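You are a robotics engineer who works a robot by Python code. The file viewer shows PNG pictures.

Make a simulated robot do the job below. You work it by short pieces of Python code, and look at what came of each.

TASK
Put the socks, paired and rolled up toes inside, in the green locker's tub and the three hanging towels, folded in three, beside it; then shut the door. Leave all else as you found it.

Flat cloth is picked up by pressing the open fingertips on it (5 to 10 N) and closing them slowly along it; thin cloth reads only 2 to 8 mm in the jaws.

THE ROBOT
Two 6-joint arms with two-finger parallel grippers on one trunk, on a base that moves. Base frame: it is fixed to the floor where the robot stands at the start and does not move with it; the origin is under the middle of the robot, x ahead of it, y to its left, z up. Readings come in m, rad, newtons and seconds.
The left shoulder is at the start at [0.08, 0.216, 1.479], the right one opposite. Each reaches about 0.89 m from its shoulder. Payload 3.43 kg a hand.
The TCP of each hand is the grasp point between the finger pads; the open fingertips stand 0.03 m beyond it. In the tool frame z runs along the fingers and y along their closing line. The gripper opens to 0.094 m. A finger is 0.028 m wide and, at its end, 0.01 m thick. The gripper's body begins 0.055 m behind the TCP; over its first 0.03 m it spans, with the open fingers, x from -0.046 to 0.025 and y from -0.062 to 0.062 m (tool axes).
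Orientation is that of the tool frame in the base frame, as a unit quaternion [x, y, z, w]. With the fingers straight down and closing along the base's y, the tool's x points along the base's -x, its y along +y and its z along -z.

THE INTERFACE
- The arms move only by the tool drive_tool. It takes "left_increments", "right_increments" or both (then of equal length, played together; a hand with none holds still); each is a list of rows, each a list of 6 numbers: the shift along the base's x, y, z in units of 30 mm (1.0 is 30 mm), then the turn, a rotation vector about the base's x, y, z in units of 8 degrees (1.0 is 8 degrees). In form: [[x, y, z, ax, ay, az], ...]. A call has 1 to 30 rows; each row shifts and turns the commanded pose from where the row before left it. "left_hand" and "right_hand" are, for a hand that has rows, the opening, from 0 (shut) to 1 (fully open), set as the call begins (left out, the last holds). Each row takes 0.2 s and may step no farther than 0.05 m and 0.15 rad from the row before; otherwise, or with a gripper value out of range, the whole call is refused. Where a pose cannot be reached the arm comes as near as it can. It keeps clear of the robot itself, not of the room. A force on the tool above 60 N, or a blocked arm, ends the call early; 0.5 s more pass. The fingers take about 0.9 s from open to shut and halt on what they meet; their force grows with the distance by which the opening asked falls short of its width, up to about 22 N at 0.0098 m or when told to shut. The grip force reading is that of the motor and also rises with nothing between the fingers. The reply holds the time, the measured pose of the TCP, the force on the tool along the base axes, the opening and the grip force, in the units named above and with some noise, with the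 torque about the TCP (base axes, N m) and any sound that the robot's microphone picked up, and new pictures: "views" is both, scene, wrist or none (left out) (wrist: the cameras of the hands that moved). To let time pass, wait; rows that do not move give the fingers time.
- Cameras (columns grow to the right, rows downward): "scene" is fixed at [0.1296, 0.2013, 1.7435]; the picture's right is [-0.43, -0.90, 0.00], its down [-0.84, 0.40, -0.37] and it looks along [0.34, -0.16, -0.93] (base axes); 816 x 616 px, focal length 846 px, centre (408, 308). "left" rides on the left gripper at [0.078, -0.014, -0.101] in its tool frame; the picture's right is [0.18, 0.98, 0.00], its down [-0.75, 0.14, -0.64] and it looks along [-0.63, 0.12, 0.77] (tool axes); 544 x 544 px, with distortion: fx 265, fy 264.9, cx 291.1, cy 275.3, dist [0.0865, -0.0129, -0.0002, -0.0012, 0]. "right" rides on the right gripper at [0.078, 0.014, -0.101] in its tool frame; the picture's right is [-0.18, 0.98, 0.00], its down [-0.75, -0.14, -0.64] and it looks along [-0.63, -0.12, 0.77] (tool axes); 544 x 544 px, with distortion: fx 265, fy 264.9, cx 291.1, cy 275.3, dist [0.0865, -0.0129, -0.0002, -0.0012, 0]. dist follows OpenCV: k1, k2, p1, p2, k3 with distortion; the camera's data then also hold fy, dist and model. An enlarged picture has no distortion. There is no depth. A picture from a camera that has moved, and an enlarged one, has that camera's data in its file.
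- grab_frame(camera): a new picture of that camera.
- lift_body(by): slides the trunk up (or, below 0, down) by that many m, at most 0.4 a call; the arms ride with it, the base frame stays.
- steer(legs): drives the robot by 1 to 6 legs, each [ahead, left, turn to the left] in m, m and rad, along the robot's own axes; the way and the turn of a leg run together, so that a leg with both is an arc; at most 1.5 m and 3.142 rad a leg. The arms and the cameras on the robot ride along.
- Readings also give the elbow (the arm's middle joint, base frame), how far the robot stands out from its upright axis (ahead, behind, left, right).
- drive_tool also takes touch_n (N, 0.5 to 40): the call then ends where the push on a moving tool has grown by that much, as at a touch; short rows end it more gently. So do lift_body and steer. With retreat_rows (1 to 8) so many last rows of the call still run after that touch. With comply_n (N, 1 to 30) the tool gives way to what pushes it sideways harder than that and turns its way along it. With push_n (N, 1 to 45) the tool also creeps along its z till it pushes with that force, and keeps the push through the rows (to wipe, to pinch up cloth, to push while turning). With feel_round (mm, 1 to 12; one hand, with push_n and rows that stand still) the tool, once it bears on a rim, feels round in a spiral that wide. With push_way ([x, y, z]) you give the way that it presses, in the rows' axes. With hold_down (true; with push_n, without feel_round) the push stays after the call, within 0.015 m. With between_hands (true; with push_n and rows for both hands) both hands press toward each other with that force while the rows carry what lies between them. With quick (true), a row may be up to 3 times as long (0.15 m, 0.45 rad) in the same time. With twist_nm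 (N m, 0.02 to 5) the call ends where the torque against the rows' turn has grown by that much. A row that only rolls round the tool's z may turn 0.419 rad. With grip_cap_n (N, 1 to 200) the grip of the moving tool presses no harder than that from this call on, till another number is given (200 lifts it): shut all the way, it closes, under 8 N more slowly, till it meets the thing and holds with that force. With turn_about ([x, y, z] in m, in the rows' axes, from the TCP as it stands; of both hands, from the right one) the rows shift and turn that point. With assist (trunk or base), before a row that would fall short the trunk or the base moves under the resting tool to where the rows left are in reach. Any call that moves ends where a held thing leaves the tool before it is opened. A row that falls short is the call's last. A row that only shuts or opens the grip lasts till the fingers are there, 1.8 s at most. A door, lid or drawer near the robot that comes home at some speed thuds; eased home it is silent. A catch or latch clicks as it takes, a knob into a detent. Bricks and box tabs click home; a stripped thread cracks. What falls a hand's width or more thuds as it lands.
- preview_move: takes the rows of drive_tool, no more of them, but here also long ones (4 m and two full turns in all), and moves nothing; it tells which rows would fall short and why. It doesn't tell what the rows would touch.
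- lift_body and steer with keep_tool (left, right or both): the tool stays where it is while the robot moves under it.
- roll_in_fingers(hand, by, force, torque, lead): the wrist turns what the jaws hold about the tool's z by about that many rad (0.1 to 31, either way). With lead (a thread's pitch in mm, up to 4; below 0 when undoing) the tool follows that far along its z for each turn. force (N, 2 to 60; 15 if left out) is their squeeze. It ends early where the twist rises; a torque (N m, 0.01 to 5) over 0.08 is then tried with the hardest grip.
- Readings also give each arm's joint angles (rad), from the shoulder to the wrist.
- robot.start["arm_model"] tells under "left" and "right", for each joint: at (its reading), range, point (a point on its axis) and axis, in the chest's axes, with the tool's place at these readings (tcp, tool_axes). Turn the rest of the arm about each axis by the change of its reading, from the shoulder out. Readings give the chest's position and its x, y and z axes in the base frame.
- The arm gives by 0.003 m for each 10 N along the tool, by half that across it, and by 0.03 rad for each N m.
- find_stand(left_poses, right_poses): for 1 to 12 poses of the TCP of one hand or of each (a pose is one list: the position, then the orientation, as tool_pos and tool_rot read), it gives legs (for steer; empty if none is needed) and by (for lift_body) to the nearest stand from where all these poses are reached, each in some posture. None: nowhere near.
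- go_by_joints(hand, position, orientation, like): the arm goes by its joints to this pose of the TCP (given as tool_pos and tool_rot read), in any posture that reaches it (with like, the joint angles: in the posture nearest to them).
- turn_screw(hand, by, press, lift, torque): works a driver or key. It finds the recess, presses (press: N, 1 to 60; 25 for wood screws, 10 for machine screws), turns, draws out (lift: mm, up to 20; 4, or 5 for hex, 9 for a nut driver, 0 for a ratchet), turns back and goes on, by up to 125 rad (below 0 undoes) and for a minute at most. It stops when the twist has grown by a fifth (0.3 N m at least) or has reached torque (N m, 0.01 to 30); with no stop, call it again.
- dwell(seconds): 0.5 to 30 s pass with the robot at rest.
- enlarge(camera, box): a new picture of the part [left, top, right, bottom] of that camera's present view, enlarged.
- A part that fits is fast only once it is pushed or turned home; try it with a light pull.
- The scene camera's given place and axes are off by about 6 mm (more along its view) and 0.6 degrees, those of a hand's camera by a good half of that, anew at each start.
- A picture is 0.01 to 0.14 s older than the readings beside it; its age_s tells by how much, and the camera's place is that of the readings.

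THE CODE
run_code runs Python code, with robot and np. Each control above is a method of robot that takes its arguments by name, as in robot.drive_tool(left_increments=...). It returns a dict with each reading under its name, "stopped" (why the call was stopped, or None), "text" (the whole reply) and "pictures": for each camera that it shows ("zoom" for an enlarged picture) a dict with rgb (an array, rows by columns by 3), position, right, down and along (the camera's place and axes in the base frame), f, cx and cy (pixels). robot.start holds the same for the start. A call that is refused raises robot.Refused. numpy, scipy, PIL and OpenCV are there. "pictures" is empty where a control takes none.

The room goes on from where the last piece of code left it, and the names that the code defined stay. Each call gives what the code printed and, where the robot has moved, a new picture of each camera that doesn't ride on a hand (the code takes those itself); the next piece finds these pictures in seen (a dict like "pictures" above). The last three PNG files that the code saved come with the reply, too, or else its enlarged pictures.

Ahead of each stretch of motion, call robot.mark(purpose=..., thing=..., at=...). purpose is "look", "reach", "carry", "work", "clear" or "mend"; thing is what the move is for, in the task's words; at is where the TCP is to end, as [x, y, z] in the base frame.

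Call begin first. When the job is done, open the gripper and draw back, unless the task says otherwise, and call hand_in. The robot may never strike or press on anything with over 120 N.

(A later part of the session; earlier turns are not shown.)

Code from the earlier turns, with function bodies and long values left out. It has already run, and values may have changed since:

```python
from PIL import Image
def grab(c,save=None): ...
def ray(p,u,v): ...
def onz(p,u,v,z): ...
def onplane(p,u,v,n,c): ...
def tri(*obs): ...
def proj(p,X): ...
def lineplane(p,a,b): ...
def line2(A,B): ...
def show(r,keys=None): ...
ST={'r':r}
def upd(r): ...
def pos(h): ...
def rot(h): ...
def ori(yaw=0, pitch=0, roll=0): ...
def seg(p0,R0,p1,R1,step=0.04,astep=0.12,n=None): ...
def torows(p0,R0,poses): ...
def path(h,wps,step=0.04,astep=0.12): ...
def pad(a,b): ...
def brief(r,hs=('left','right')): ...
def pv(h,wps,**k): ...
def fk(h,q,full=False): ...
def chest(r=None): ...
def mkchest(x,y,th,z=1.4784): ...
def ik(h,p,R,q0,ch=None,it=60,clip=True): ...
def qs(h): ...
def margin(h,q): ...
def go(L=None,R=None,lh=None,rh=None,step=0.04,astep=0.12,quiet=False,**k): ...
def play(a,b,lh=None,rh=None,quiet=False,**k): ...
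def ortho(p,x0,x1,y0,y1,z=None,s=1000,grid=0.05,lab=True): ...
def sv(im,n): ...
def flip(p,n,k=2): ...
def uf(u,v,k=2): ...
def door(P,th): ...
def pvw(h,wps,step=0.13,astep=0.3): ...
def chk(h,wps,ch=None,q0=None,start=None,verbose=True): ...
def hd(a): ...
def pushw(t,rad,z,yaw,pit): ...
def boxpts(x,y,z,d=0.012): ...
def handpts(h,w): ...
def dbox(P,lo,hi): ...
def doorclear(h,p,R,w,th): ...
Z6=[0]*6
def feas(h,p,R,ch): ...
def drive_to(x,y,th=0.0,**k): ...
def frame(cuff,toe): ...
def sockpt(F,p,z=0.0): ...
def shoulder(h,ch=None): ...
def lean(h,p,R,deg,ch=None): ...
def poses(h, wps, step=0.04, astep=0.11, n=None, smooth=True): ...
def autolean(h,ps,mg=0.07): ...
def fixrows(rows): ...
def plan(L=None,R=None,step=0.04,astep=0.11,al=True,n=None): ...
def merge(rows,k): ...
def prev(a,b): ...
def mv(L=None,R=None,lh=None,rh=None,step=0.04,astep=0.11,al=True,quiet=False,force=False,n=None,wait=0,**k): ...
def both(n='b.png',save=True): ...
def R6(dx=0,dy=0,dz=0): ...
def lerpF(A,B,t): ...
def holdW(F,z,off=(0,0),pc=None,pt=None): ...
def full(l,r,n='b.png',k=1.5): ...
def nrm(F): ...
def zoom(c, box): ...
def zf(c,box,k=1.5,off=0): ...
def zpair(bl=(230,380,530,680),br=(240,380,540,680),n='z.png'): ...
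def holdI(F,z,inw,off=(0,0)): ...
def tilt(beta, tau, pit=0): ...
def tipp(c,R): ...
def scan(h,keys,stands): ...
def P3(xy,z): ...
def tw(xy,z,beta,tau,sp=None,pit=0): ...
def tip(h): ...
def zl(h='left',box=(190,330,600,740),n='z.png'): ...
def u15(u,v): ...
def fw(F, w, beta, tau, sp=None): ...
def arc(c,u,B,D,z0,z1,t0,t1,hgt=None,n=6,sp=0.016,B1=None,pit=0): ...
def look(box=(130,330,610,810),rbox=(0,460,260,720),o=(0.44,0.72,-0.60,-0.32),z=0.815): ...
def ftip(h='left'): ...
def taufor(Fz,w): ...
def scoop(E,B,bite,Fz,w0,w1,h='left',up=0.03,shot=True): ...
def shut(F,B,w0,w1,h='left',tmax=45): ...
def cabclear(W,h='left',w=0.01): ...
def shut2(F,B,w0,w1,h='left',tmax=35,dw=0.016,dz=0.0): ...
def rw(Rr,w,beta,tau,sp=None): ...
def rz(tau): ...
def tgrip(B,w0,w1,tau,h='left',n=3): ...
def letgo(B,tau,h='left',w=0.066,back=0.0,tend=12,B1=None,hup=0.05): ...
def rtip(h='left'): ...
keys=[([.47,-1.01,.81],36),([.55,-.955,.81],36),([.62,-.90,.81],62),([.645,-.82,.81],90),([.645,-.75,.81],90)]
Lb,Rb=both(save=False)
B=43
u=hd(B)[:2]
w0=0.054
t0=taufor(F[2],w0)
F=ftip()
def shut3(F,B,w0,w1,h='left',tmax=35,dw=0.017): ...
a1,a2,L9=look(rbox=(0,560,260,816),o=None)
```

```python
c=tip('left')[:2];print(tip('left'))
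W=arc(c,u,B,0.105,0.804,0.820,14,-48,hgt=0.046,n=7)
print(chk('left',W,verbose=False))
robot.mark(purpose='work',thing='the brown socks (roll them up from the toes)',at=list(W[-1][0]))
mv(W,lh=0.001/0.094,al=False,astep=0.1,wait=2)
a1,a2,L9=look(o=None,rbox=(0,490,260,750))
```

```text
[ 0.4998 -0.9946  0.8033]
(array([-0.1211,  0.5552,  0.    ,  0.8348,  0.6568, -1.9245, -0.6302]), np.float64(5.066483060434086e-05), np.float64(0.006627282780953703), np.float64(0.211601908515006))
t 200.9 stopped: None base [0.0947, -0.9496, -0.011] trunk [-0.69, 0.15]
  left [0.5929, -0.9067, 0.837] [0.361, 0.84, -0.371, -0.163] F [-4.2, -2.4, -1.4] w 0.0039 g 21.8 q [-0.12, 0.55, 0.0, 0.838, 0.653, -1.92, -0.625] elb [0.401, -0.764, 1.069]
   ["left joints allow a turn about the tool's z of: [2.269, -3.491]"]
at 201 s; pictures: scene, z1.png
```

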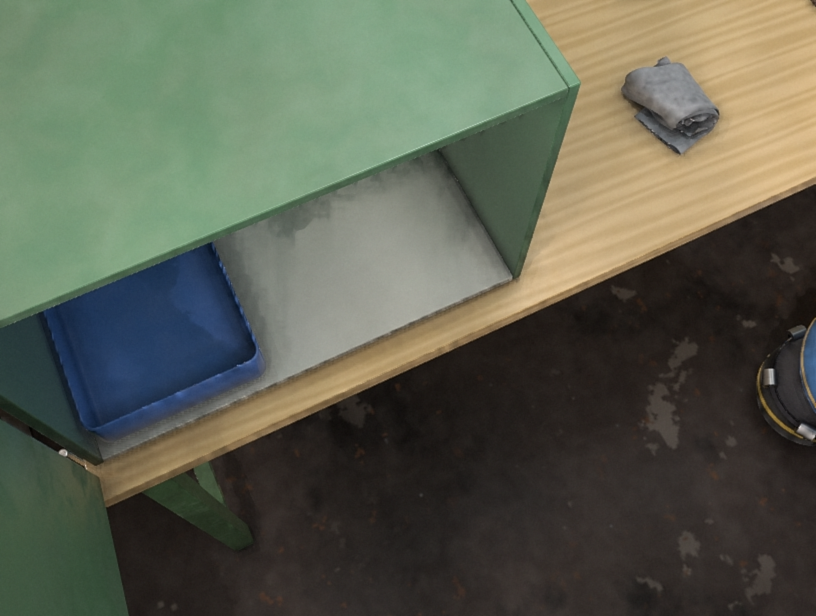

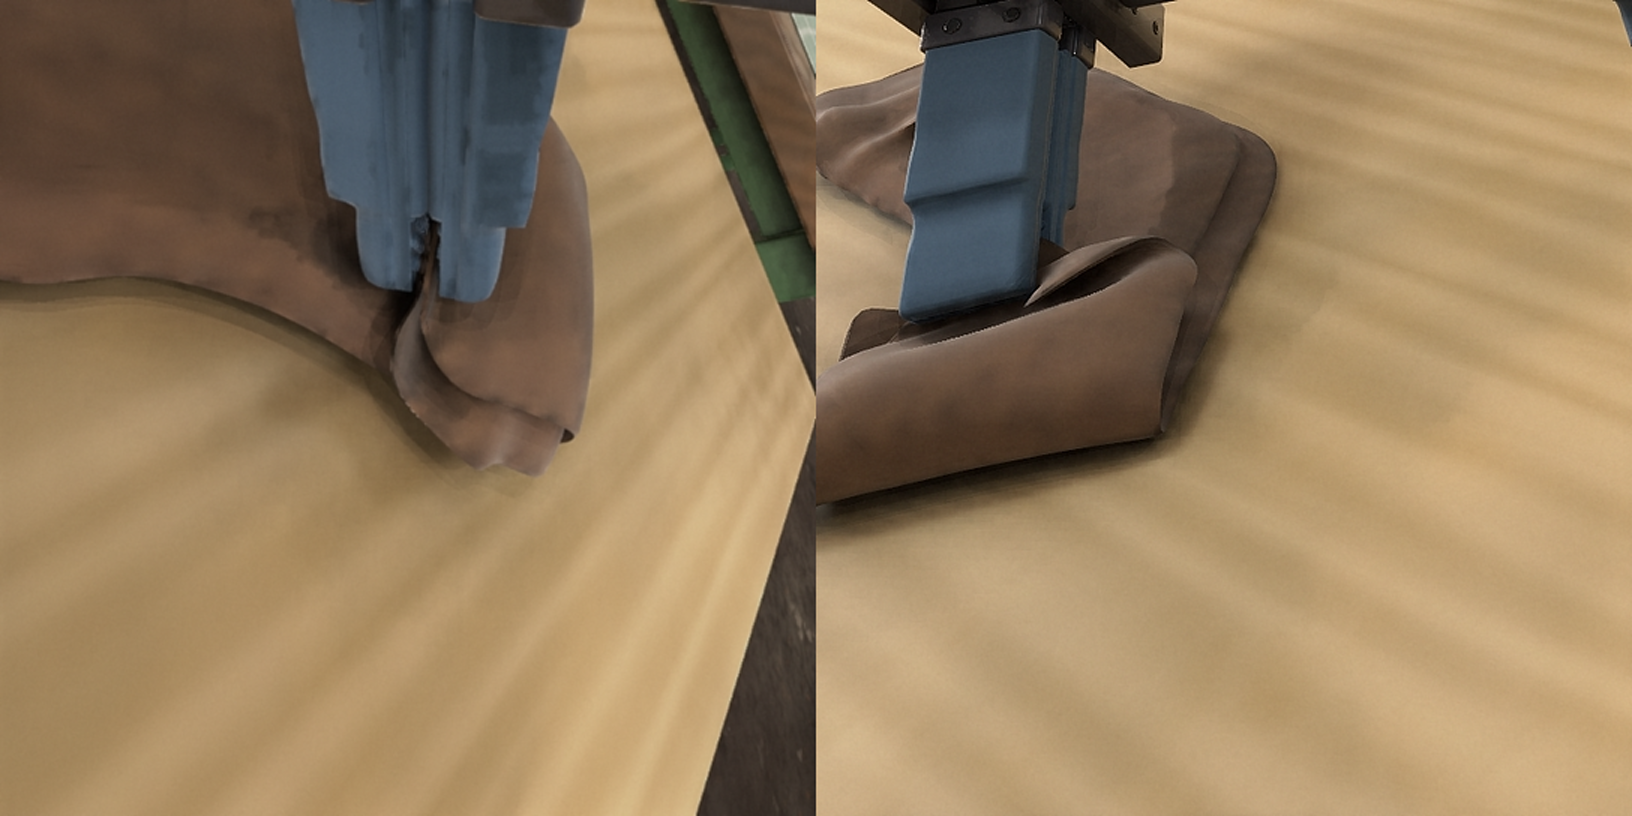

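```python
c1=tip('left')[:2]
W=[tw(c1+0.018*u,0.818,B,-44,0.012),tw(c1+0.034*u,0.814,B,-40,0.01)]
print(chk('left',W,verbose=False))
mv(W,al=False,quiet=True)
Ff=ftip();print(Ff)
mv([fw(Ff,0.05,B,-38)],lh=0.05/0.094,al=False,n=2,quiet=True)
a1,a2,L9=look(o=None,rbox=(0,490,260,750));Image.open('z1.png').save('z0.png')
```

```text
(array([-0.104 ,  0.5598,  0.    ,  0.8835,  0.5408, -1.8935, -0.6529]), np.float64(2.957612549371684e-06), np.float64(0.09169361462744807), np.float64(0.35694494488909934))
[ 0.6032 -0.8975  0.8132]
at 203 s; pictures: scene, z1.png, z0.png
```

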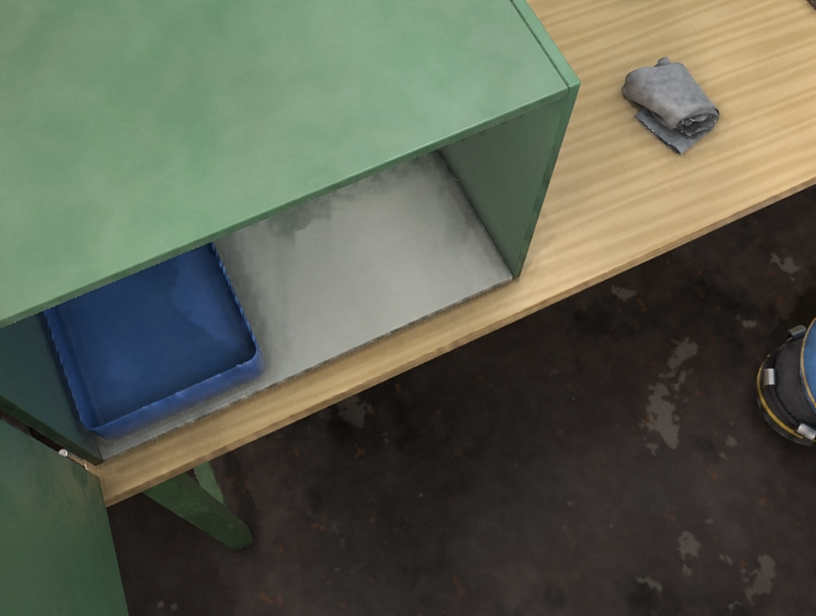

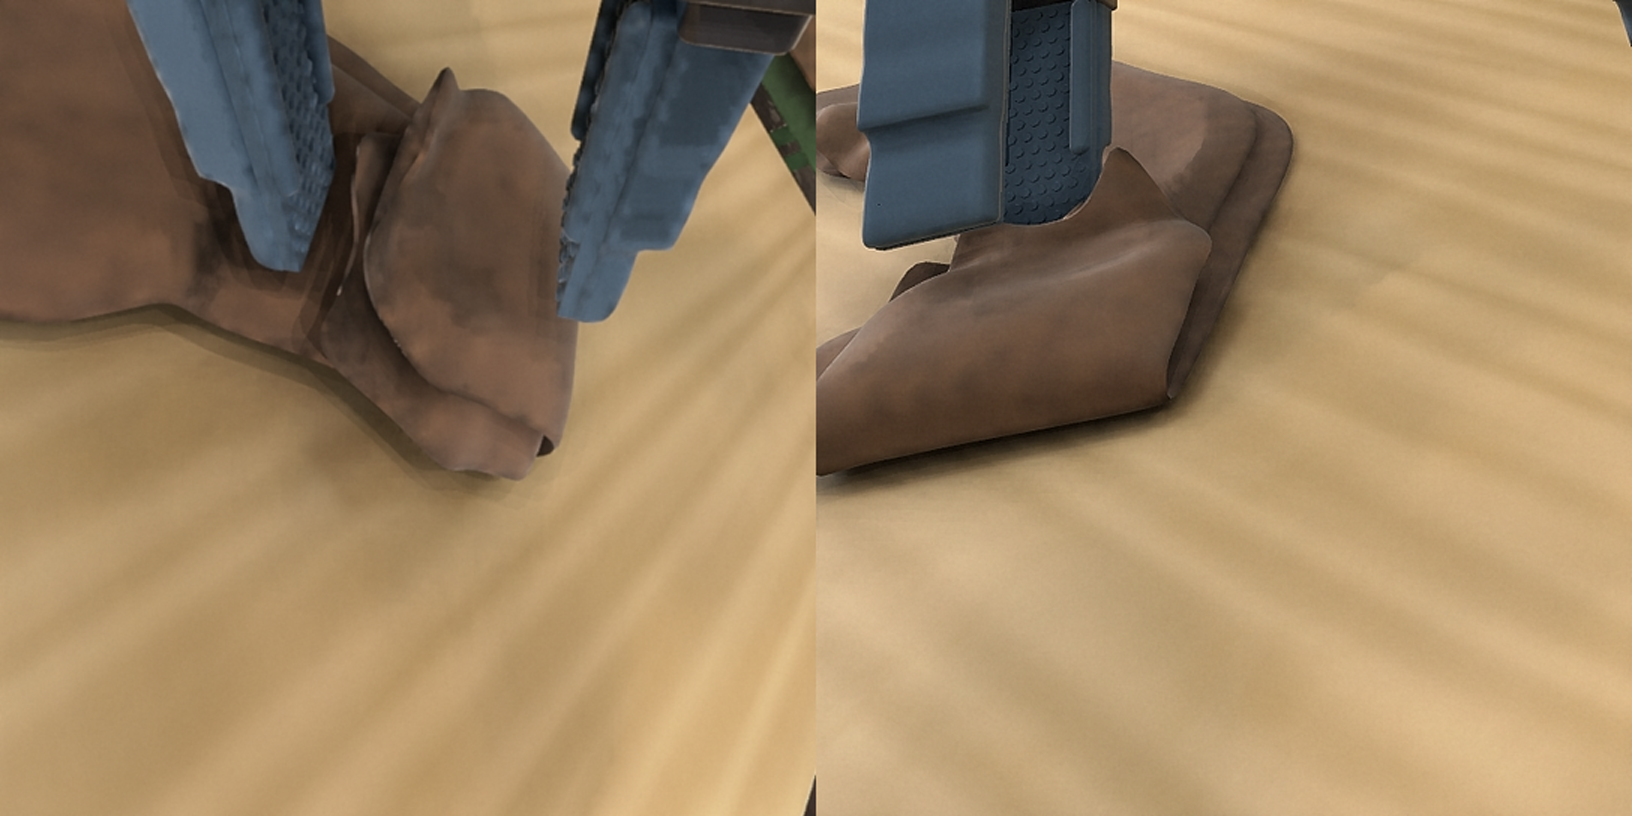

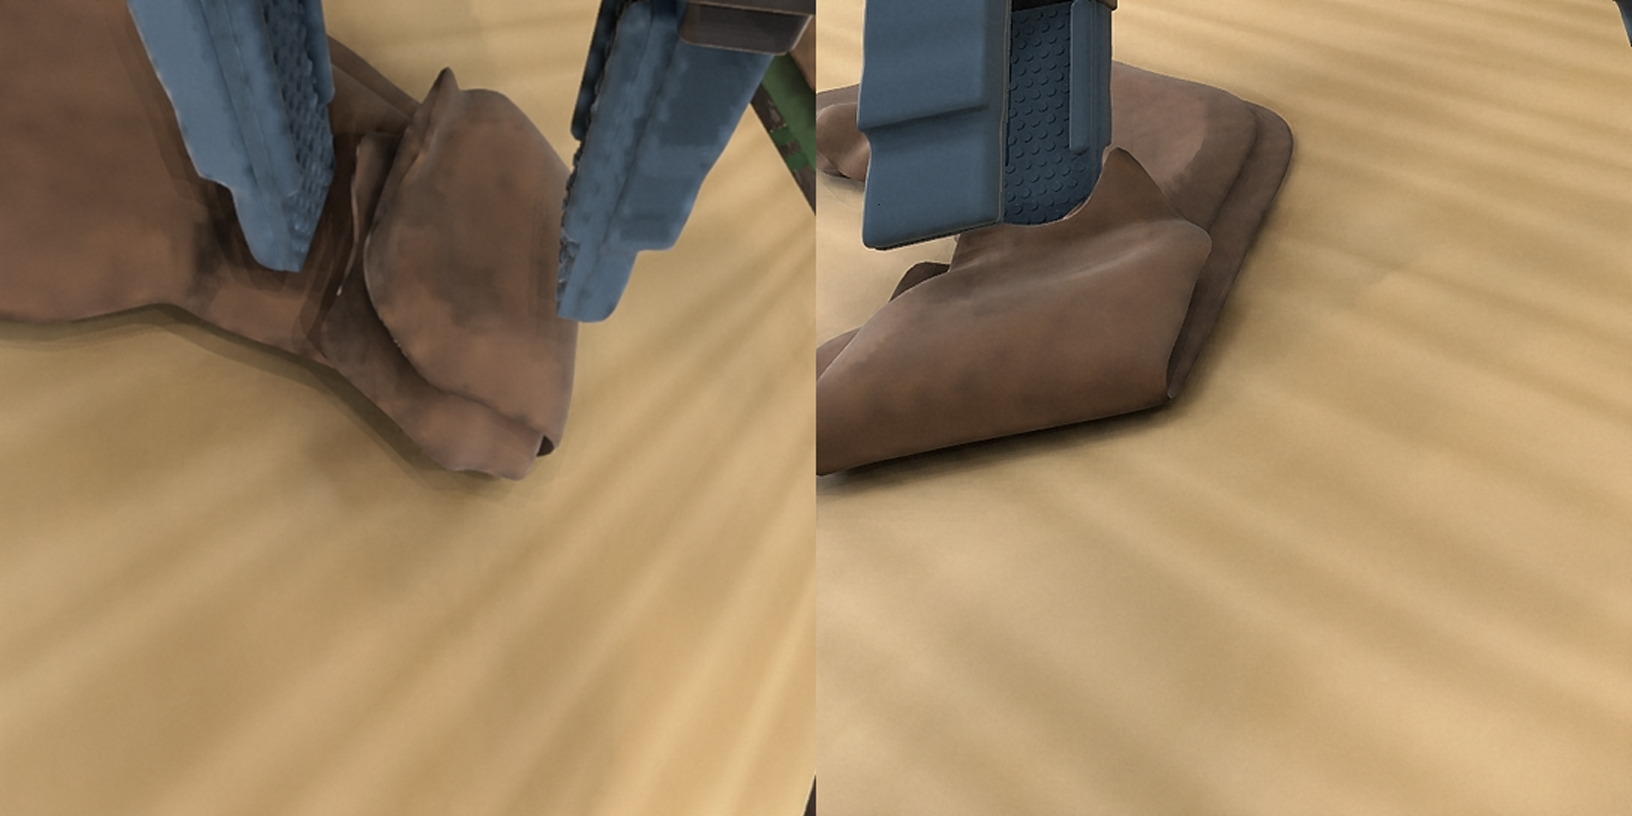

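```python
def sa(X,B): X=np.array(X);return np.round([X[:2]@hd(B)[:2],X[:2]@hd(B+90)[:2],X[2]],4)
X,e=tri((a1,*u15(446,68)),(a2,*u15(299,149)));print('far horn',sa(X,B),e)
X,e=tri((a1,*u15(490,92)),(a2,*u15(392,236)));print('far shoulder',sa(X,B),e)
print('loop far bottom',sa(onz(a2,*u15(354,398),0.806),B),'near',sa(onz(a1,*u15(548,452),0.808),B),sa(onz(a1,*u15(520,476),0.808),B))
for z in(0.82,0.83): print(z,'notch',sa(onz(a2,*u15(235,222),z),B),sa(onz(a1,*u15(385,190),z),B),'upper horn',sa(onz(a2,*u15(110,263),z),B),sa(onz(a1,*u15(345,288),z),B))
print('front tip',sa(ftip(),B),'rear',sa(rtip(),B))
```

```text
far horn [-0.179  -1.097   0.8441] [0.003, 0.003]
far shoulder [-0.206  -1.1234  0.8238] [0.0025, 0.0025]
loop far bottom [-0.2534 -1.1203  0.806 ] near [-0.2528 -1.0462  0.808 ] [-0.2443 -1.0379  0.808 ]
0.82 notch [-0.172  -1.0699  0.82  ] [-0.1837 -1.0811  0.82  ] upper horn [-0.1792 -1.0406  0.82  ] [-0.1808 -1.0542  0.82  ]
0.83 notch [-0.1916 -1.0789  0.83  ] [-0.1787 -1.0735  0.83  ] upper horn [-0.1985 -1.051   0.83  ] [-0.176  -1.0489  0.83  ]
front tip [-0.1715 -1.0677  0.8127] rear [-0.2109 -1.0678  0.8434]
at 203 s; pictures: none, as the robot has not moved
```

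```python
def SA(s,a,z,B): return P3(s*hd(B)[:2]+a*hd(B+90)[:2],z)
A0=-1.069;w0=0.058
W=[fw(SA(-0.166,A0,0.828,B),w0,B,-26,0.012),fw(SA(-0.174,A0,0.848,B),w0,B,-14,0.012),fw(SA(-0.195,A0,0.848,B),w0,B,-5,0.012),fw(SA(-0.192,A0,0.822,B),w0,B,-4,0.01),fw(SA(-0.185,A0,0.8092,B),w0,B,-4,0.006)]
mv(W,lh=w0/0.094,al=False)
a1,a2,L9=look(o=None,rbox=(0,490,260,750))
```

```text
t 205.6 stopped: None base [0.0947, -0.9496, -0.011] trunk [-0.69, 0.15]
  left [0.5739, -0.9266, 0.8416] [0.398, 0.917, -0.03, -0.015] F [-2.5, -3.3, -0.3] w 0.058 g 0.1 q [-0.415, 0.246, 0.0, 1.536, 0.063, -1.812, -0.38] elb [0.294, -0.787, 1.016]
   ["left joints allow a turn about the tool's z of: [2.618, -3.316]"]
at 206 s; pictures: scene, z1.png
```

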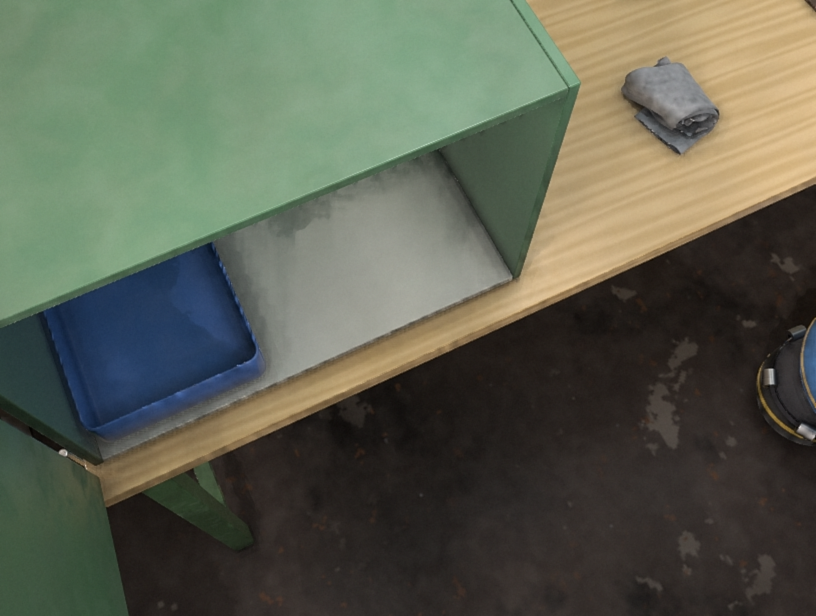

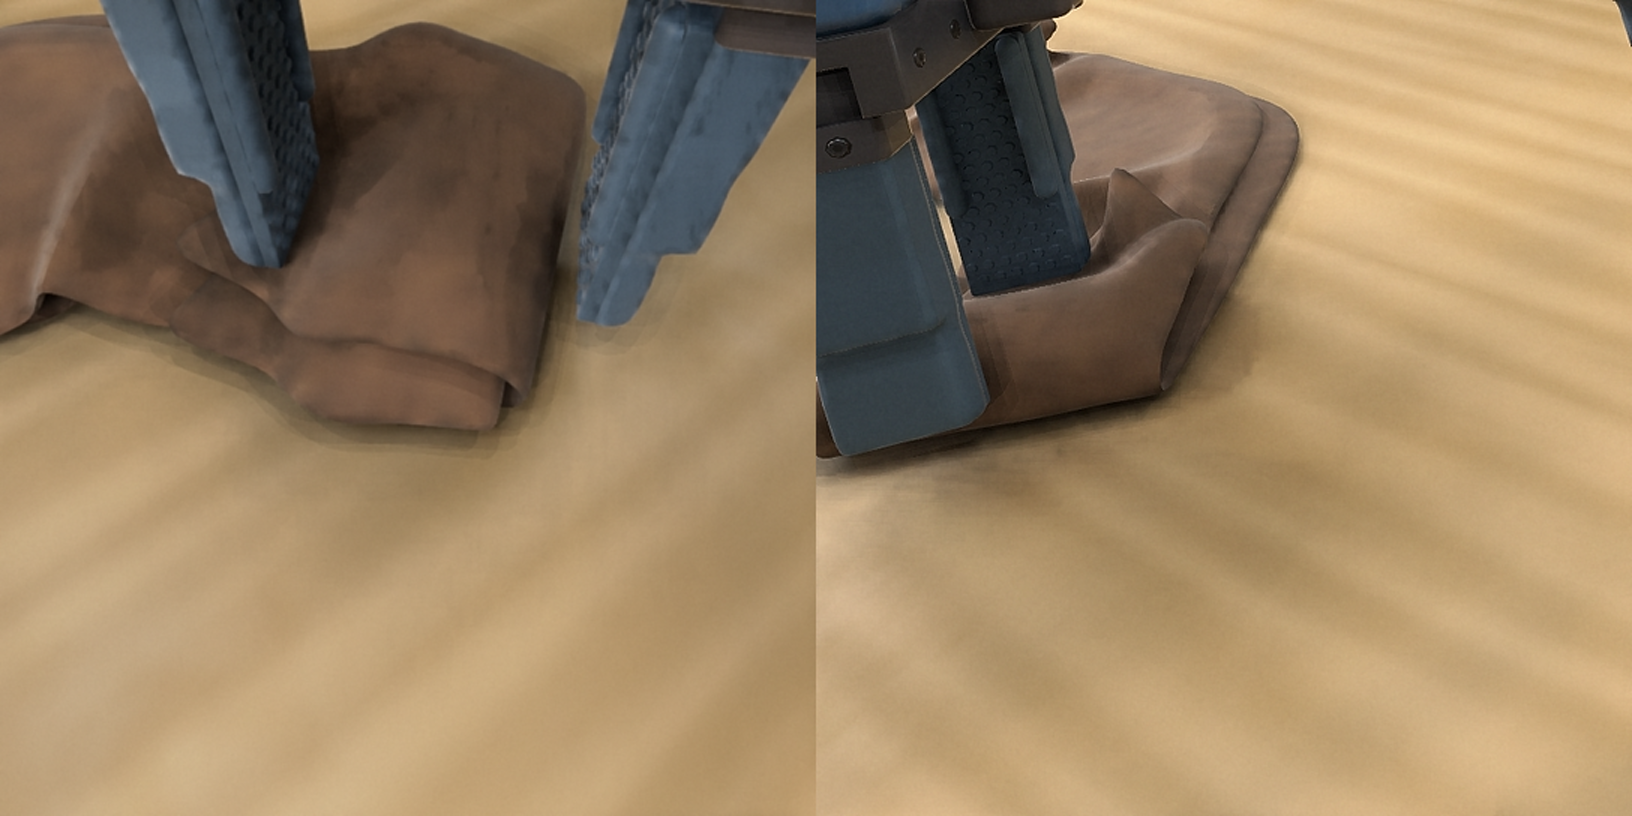

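```python
F=ftip();print(F,rtip());F[2]=0.8082
for w,t in [(0.042,-3.5),(0.026,-4),(0.009,-5)]:
    r=mv([fw(F,w,B,t)],lh=(w if w>0.01 else 0.0)/0.094,al=False,n=1,quiet=True);print(r['left_gripper_width'],r['left_ft_force'])
    if w==0.026: a1,a2,L9=look(o=None,rbox=(0,490,260,750));Image.open('z1.png').save('z0.png')
a1,a2,L9=look(o=None,rbox=(0,490,260,750))
```

```text
[ 0.5935 -0.9081  0.8097] [ 0.5512 -0.9477  0.8136]
0.0422 [0.0, -0.7, 0.8]
0.0265 [-0.9, -1.2, 0.6]
0.009 [-3.0, -1.3, 3.4]
at 209 s; pictures: scene, z0.png, z1.png
```

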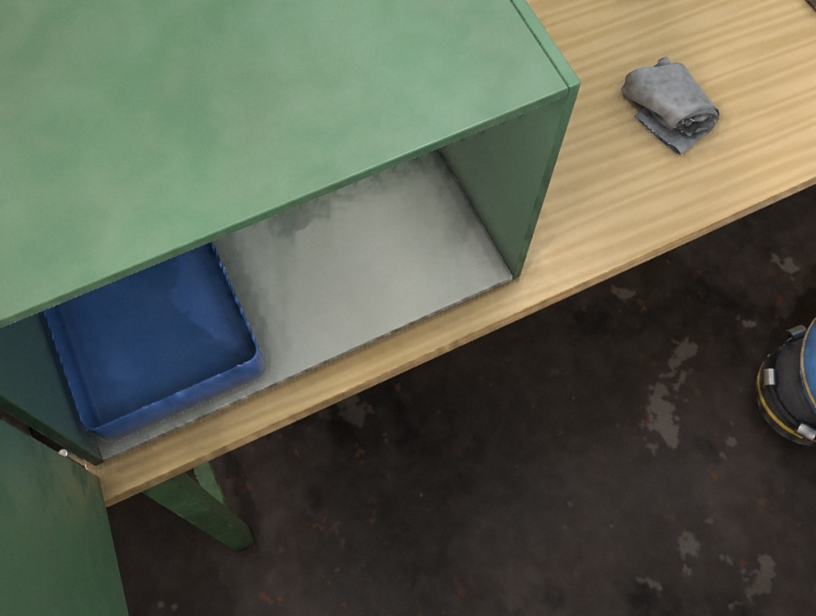

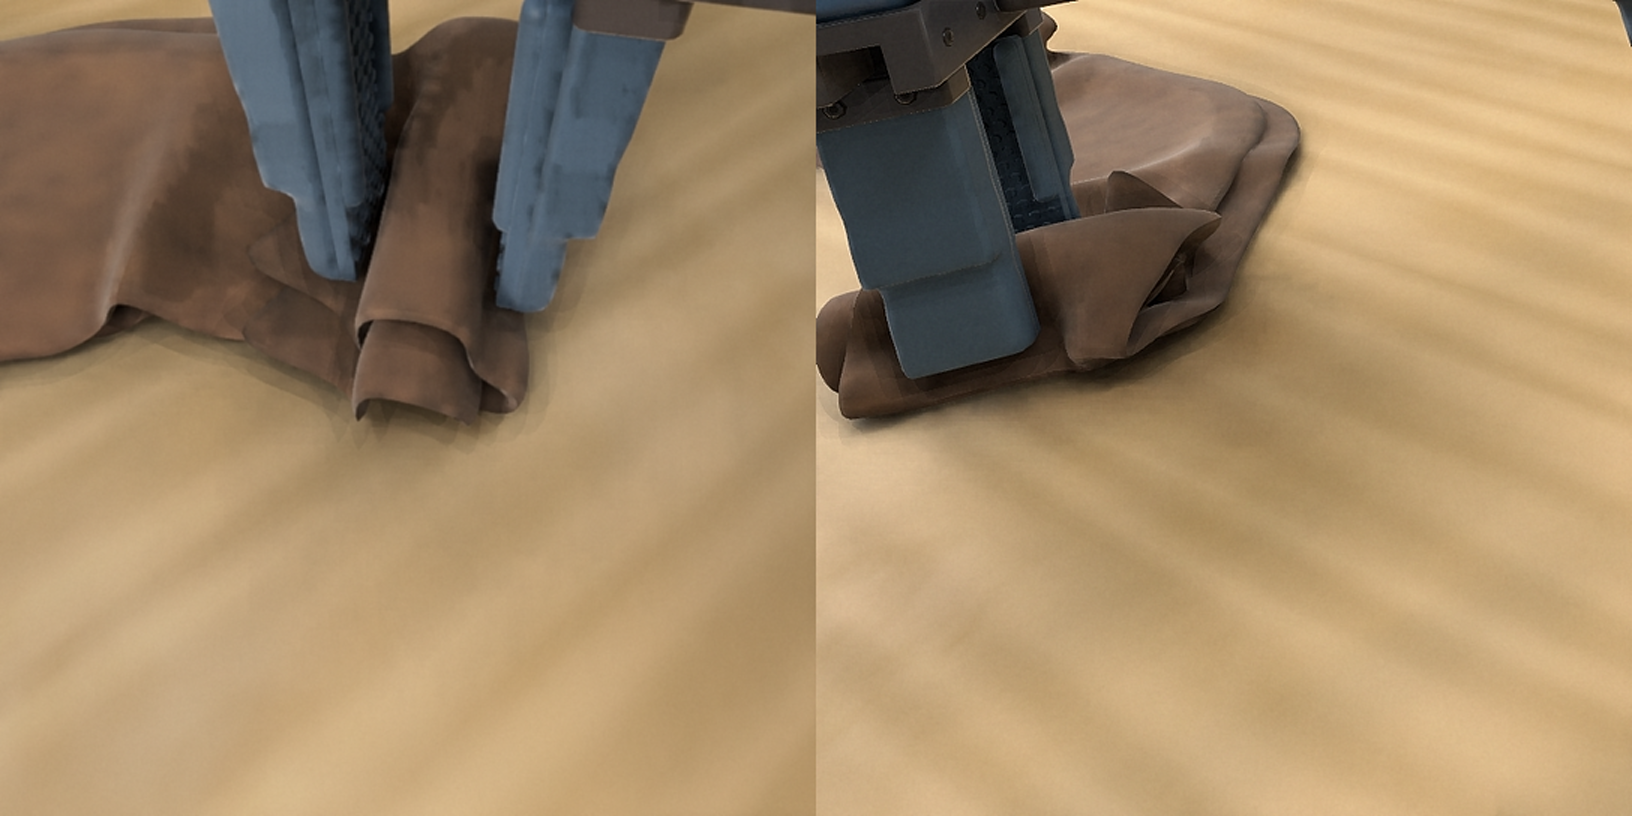

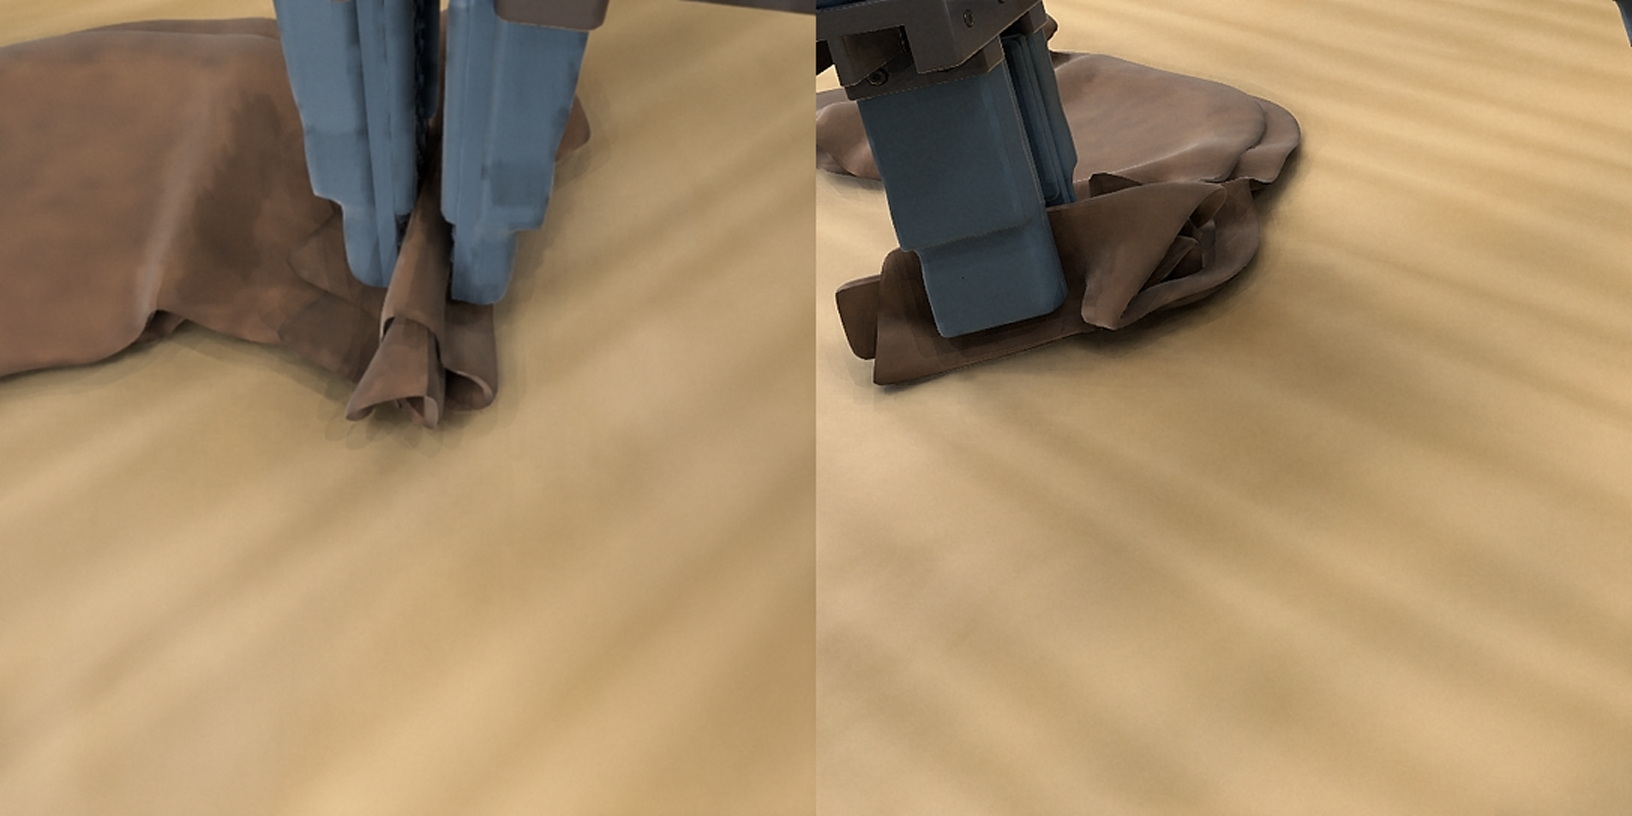

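```python
print(sa(tip('left'),B))
def twS(s,a,z,B,t,sp,Bt=None): return tw(SA(s,a,z,B)[:2],z,B if Bt is None else Bt,t,sp)
W=[twS(-0.205,A0,0.822,B,-10,0.012),twS(-0.226,A0,0.832,B,-25,0.012),twS(-0.216,A0,0.829,B,-42,0.01),twS(-0.202,A0,0.819,B,-52,0.008)]
print(chk('left',W,verbose=False))
mv(W,al=False,astep=0.1)
a1,a2,L9=look(o=None,rbox=(0,490,260,750))
```

```text
[-0.19   -1.0689  0.8088]
(array([-0.0991,  0.6359,  0.    ,  0.6472,  0.6803, -1.8966, -0.6992]), np.float64(6.504234536850862e-05), np.float64(0.04779383700584927), np.float64(0.26925287507321927))
t 211.1 stopped: None base [0.0946, -0.9496, -0.011] trunk [-0.69, 0.15]
  left [0.5985, -0.9045, 0.8367] [0.36, 0.822, -0.404, -0.177] F [-5.1, -0.3, 2.5] w 0.0085 g 15.5 q [-0.099, 0.644, 0.0, 0.628, 0.681, -1.894, -0.709] elb [0.427, -0.763, 1.091]
   ["left joints allow a turn about the tool's z of: [2.269, -3.665]"]
at 211 s; pictures: scene, z1.png
```

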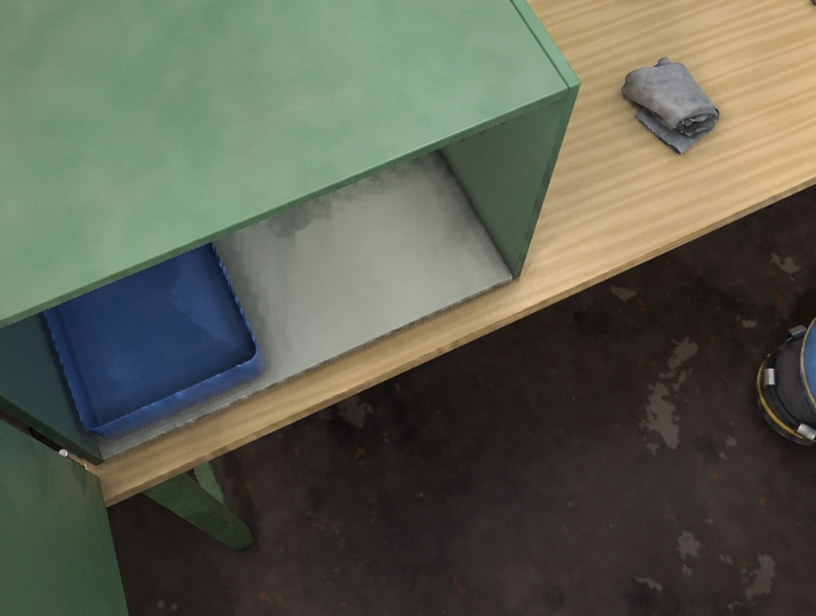

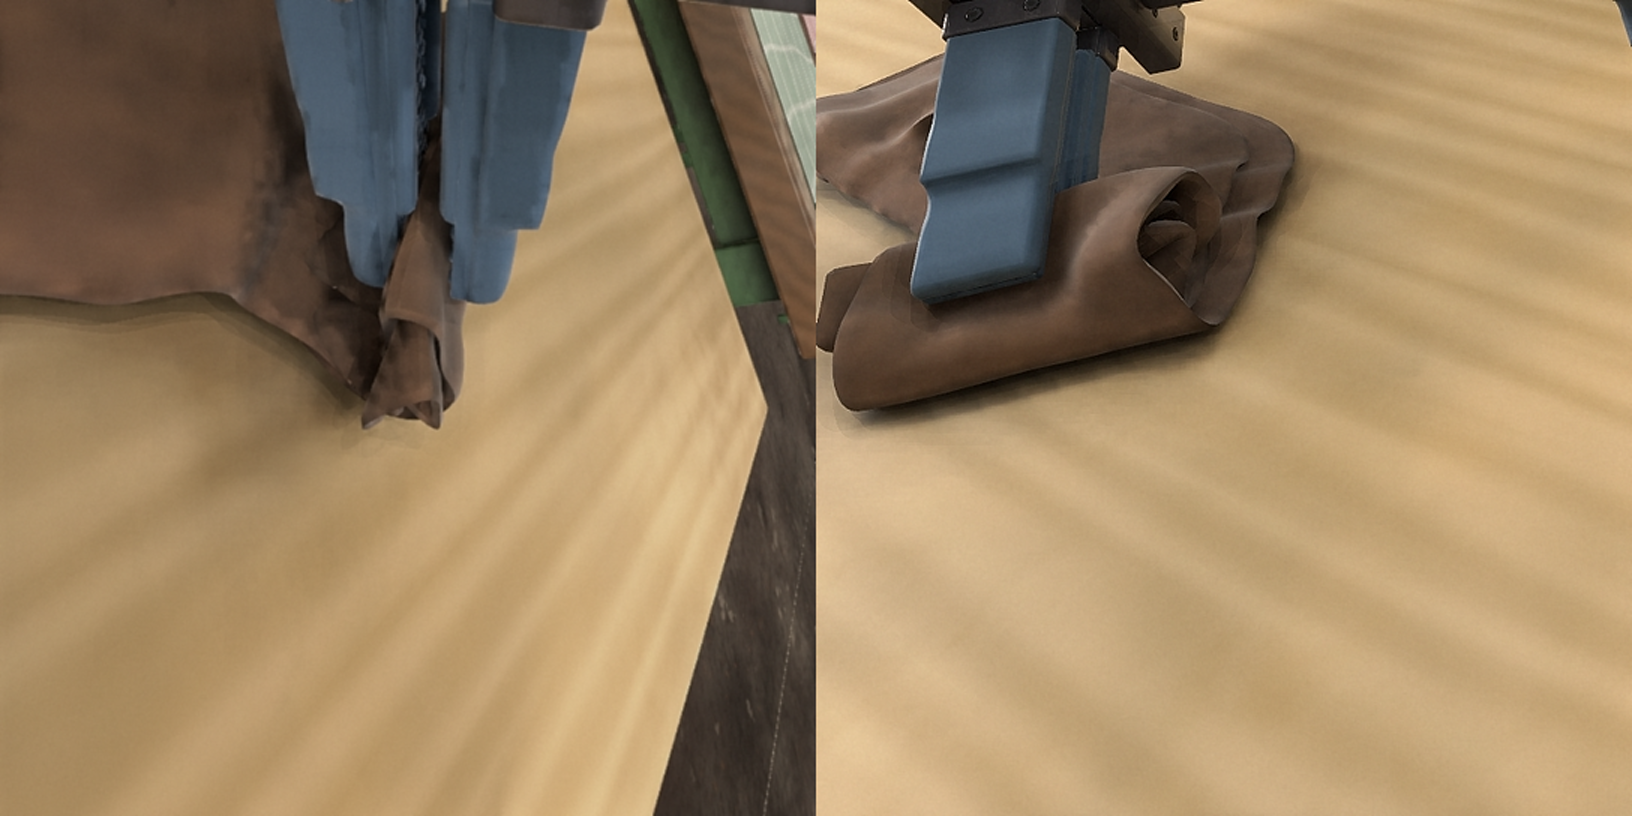

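```python
Ff=ftip();Rr=rtip();print(sa(Ff,B),sa(Rr,B))
W=[rw(SA(-0.203,A0,0.829,B),0.02,B,-46,0.01),rw(SA(-0.190,A0,0.828,B),0.026,B,-34,0.008),rw(SA(-0.183,A0,0.822,B),0.026,B,-16,0.008)]
print(chk('left',W,verbose=False))
mv(W,lh=0.026/0.094,al=False,astep=0.11)
a1,a2,L9=look(o=None,rbox=(0,490,260,750))
```

```text
[-0.2003 -1.0696  0.815 ] [-0.2055 -1.0695  0.8217]
(array([-0.2374,  0.3699,  0.    ,  1.3483,  0.2443, -1.8644, -0.521 ]), np.float64(2.429379189643433e-05), np.float64(0.08142696600351962), np.float64(0.2985304870263565))
t 213.0 stopped: None base [0.0947, -0.9495, -0.011] trunk [-0.69, 0.15]
  left [0.6107, -0.8917, 0.8468] [0.394, 0.909, -0.124, -0.054] F [-3.1, -2.4, -2.9] w 0.0265 g 0.0 q [-0.237, 0.368, 0.0, 1.353, 0.239, -1.862, -0.52] elb [0.341, -0.776, 1.034]
   ["left joints allow a turn about the tool's z of: [2.443, -3.491]"]
at 213 s; pictures: scene, z1.png
```

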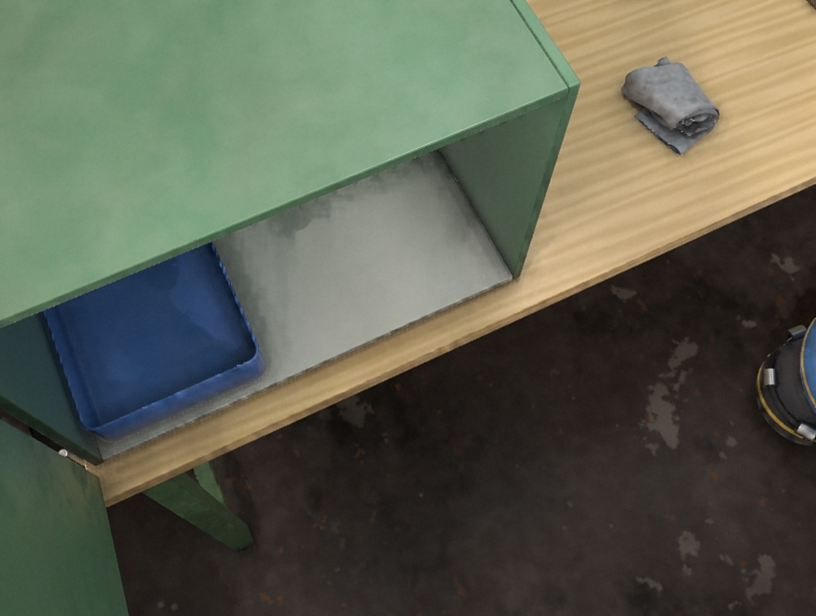

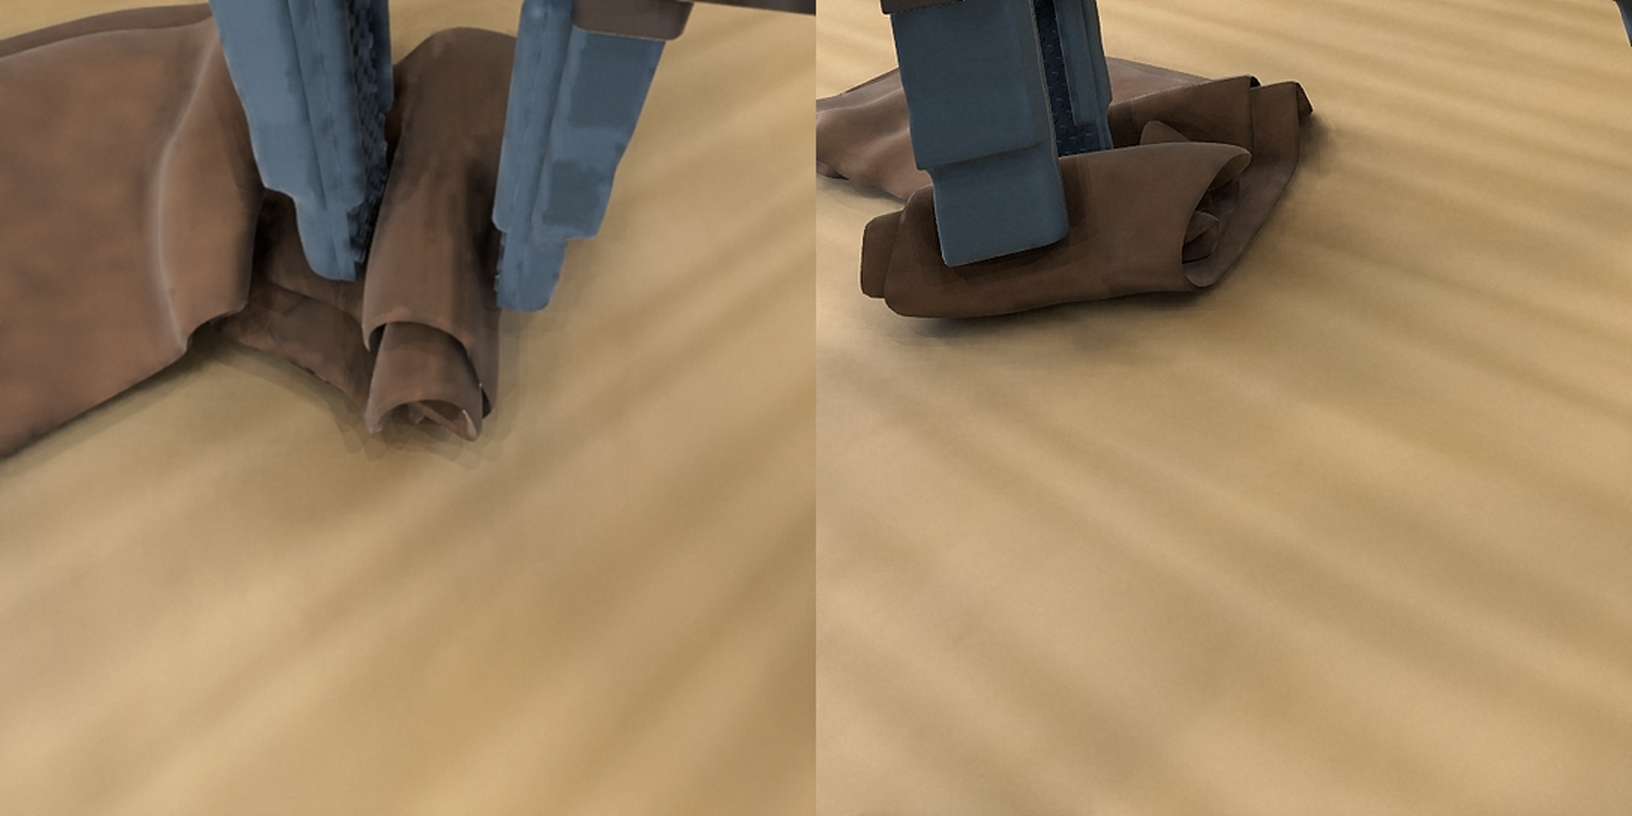

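```python
robot.mark(purpose='mend',thing='the brown socks (tuck the toe tips under the core)',at=list(pos('left')))
print(sa(tip('left'),B))
play([Z6],None,lh=0.0,quiet=True)
W=[twS(-0.195,A0,0.834,B,-18,0.014),twS(-0.236,A0,0.846,B,-34,0.014),twS(-0.240,A0,0.848,B,-52,0.012)]
print(chk('left',W,verbose=False))
mv(W,al=False,astep=0.1)
a1,a2,L9=look(o=None,rbox=(0,490,260,750))
```

```text
[-0.1695 -1.0686  0.8179]
(array([-0.1545,  0.4825,  0.    ,  1.009 ,  0.7634, -2.0071, -0.5067]), np.float64(0.0034832133662978525), np.float64(0.0), np.float64(0.28985755176438227))
t 216.4 stopped: None base [0.0947, -0.9496, -0.011] trunk [-0.69, 0.15]
  left [0.571, -0.9297, 0.8651] [0.356, 0.825, -0.404, -0.172] F [-3.7, -1.2, -1.8] w 0.0078 g 18.1 q [-0.154, 0.478, 0.0, 1.011, 0.768, -2.009, -0.506] elb [0.378, -0.768, 1.054]
   ["left joints allow a turn about the tool's z of: [0.0, 0.0]"]
at 216 s; pictures: scene, z1.png
```

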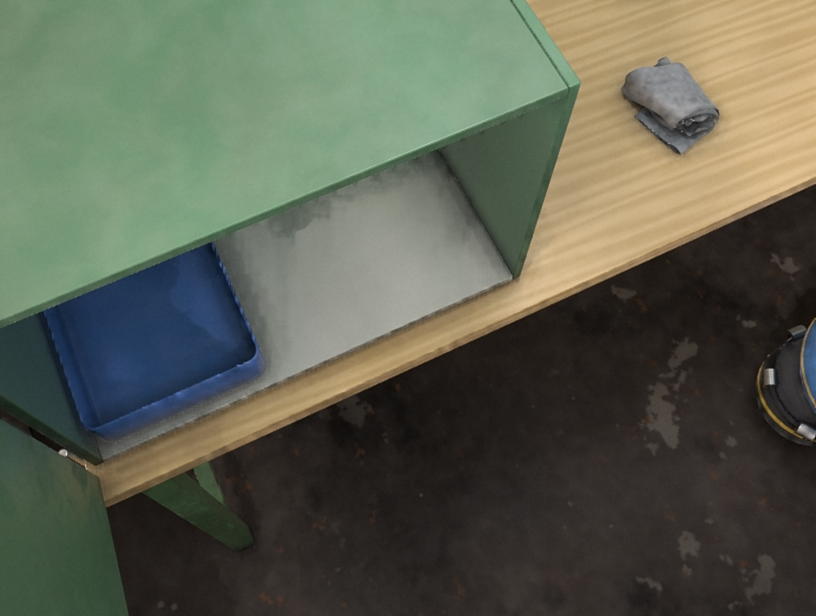

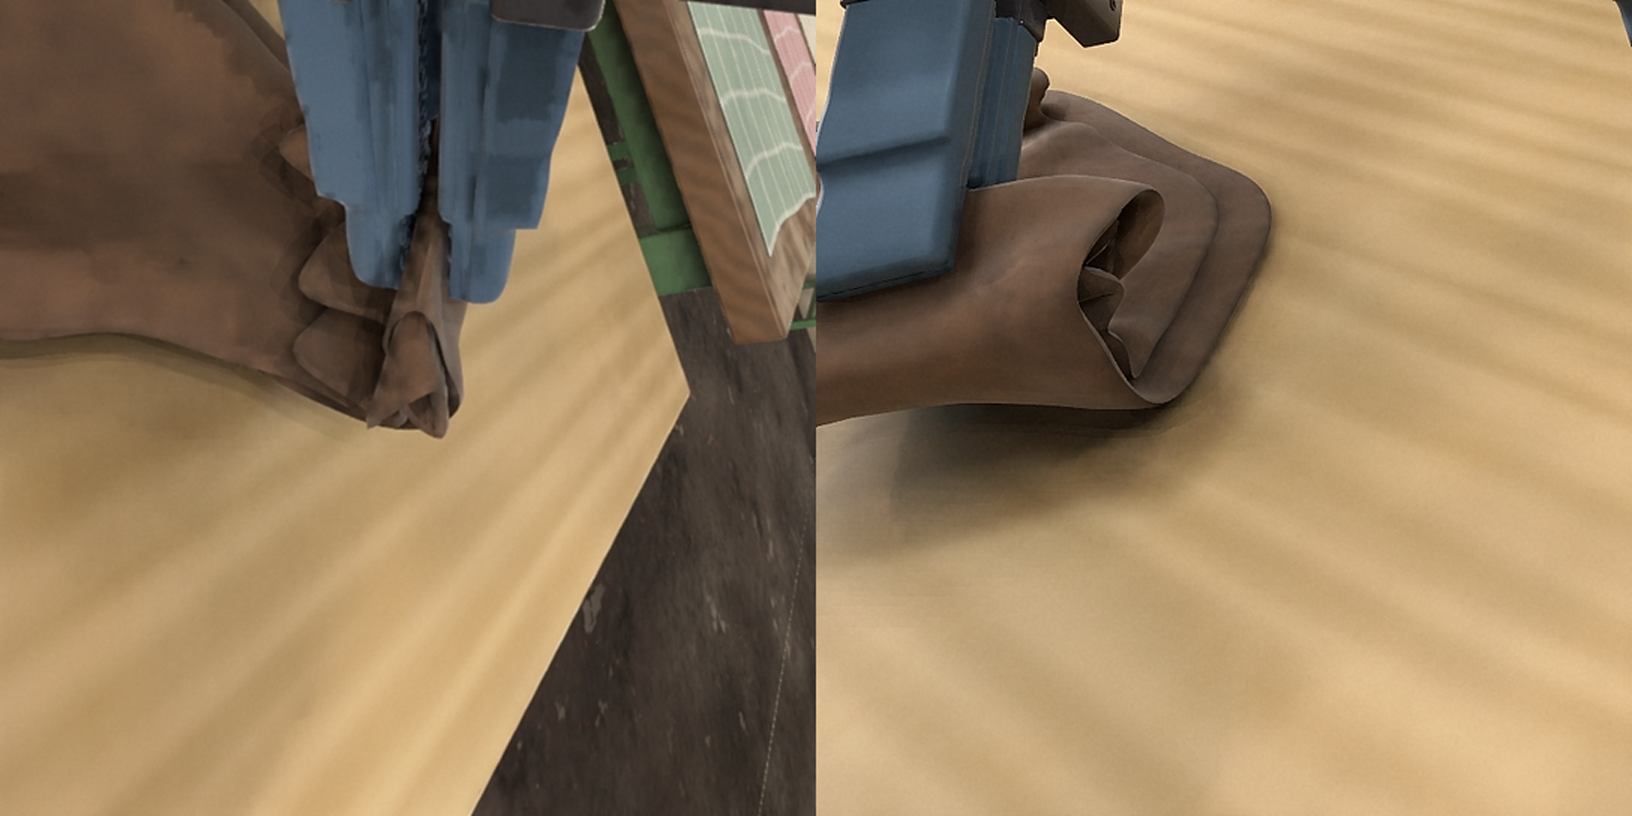

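```python
print(pos('left'),pos('right'),ST.keys())
```

```text
[ 0.571  -0.9297  0.8651] [ 0.5379 -1.2721  0.9987] dict_keys(['r'])
at 216 s; pictures: none, as the robot has not moved
```

```python
l,r=both(save=False);full(l,r)
a1,a2,L=look(box=(130,330,610,810),rbox=(0,360,360,720),o=(0.44,0.78,-1.02,-0.62))
print(ftip('left'),rtip('left'),tip('left'),qs('left'))
```

```text
[ 0.5556 -0.9444  0.8436] [ 0.5521 -0.9477  0.8497] [ 0.5539 -0.946   0.8467] [-0.154  0.478  0.     1.011  0.768 -2.009 -0.506]
at 216 s; pictures: b.png, z1.png, o1.png
```

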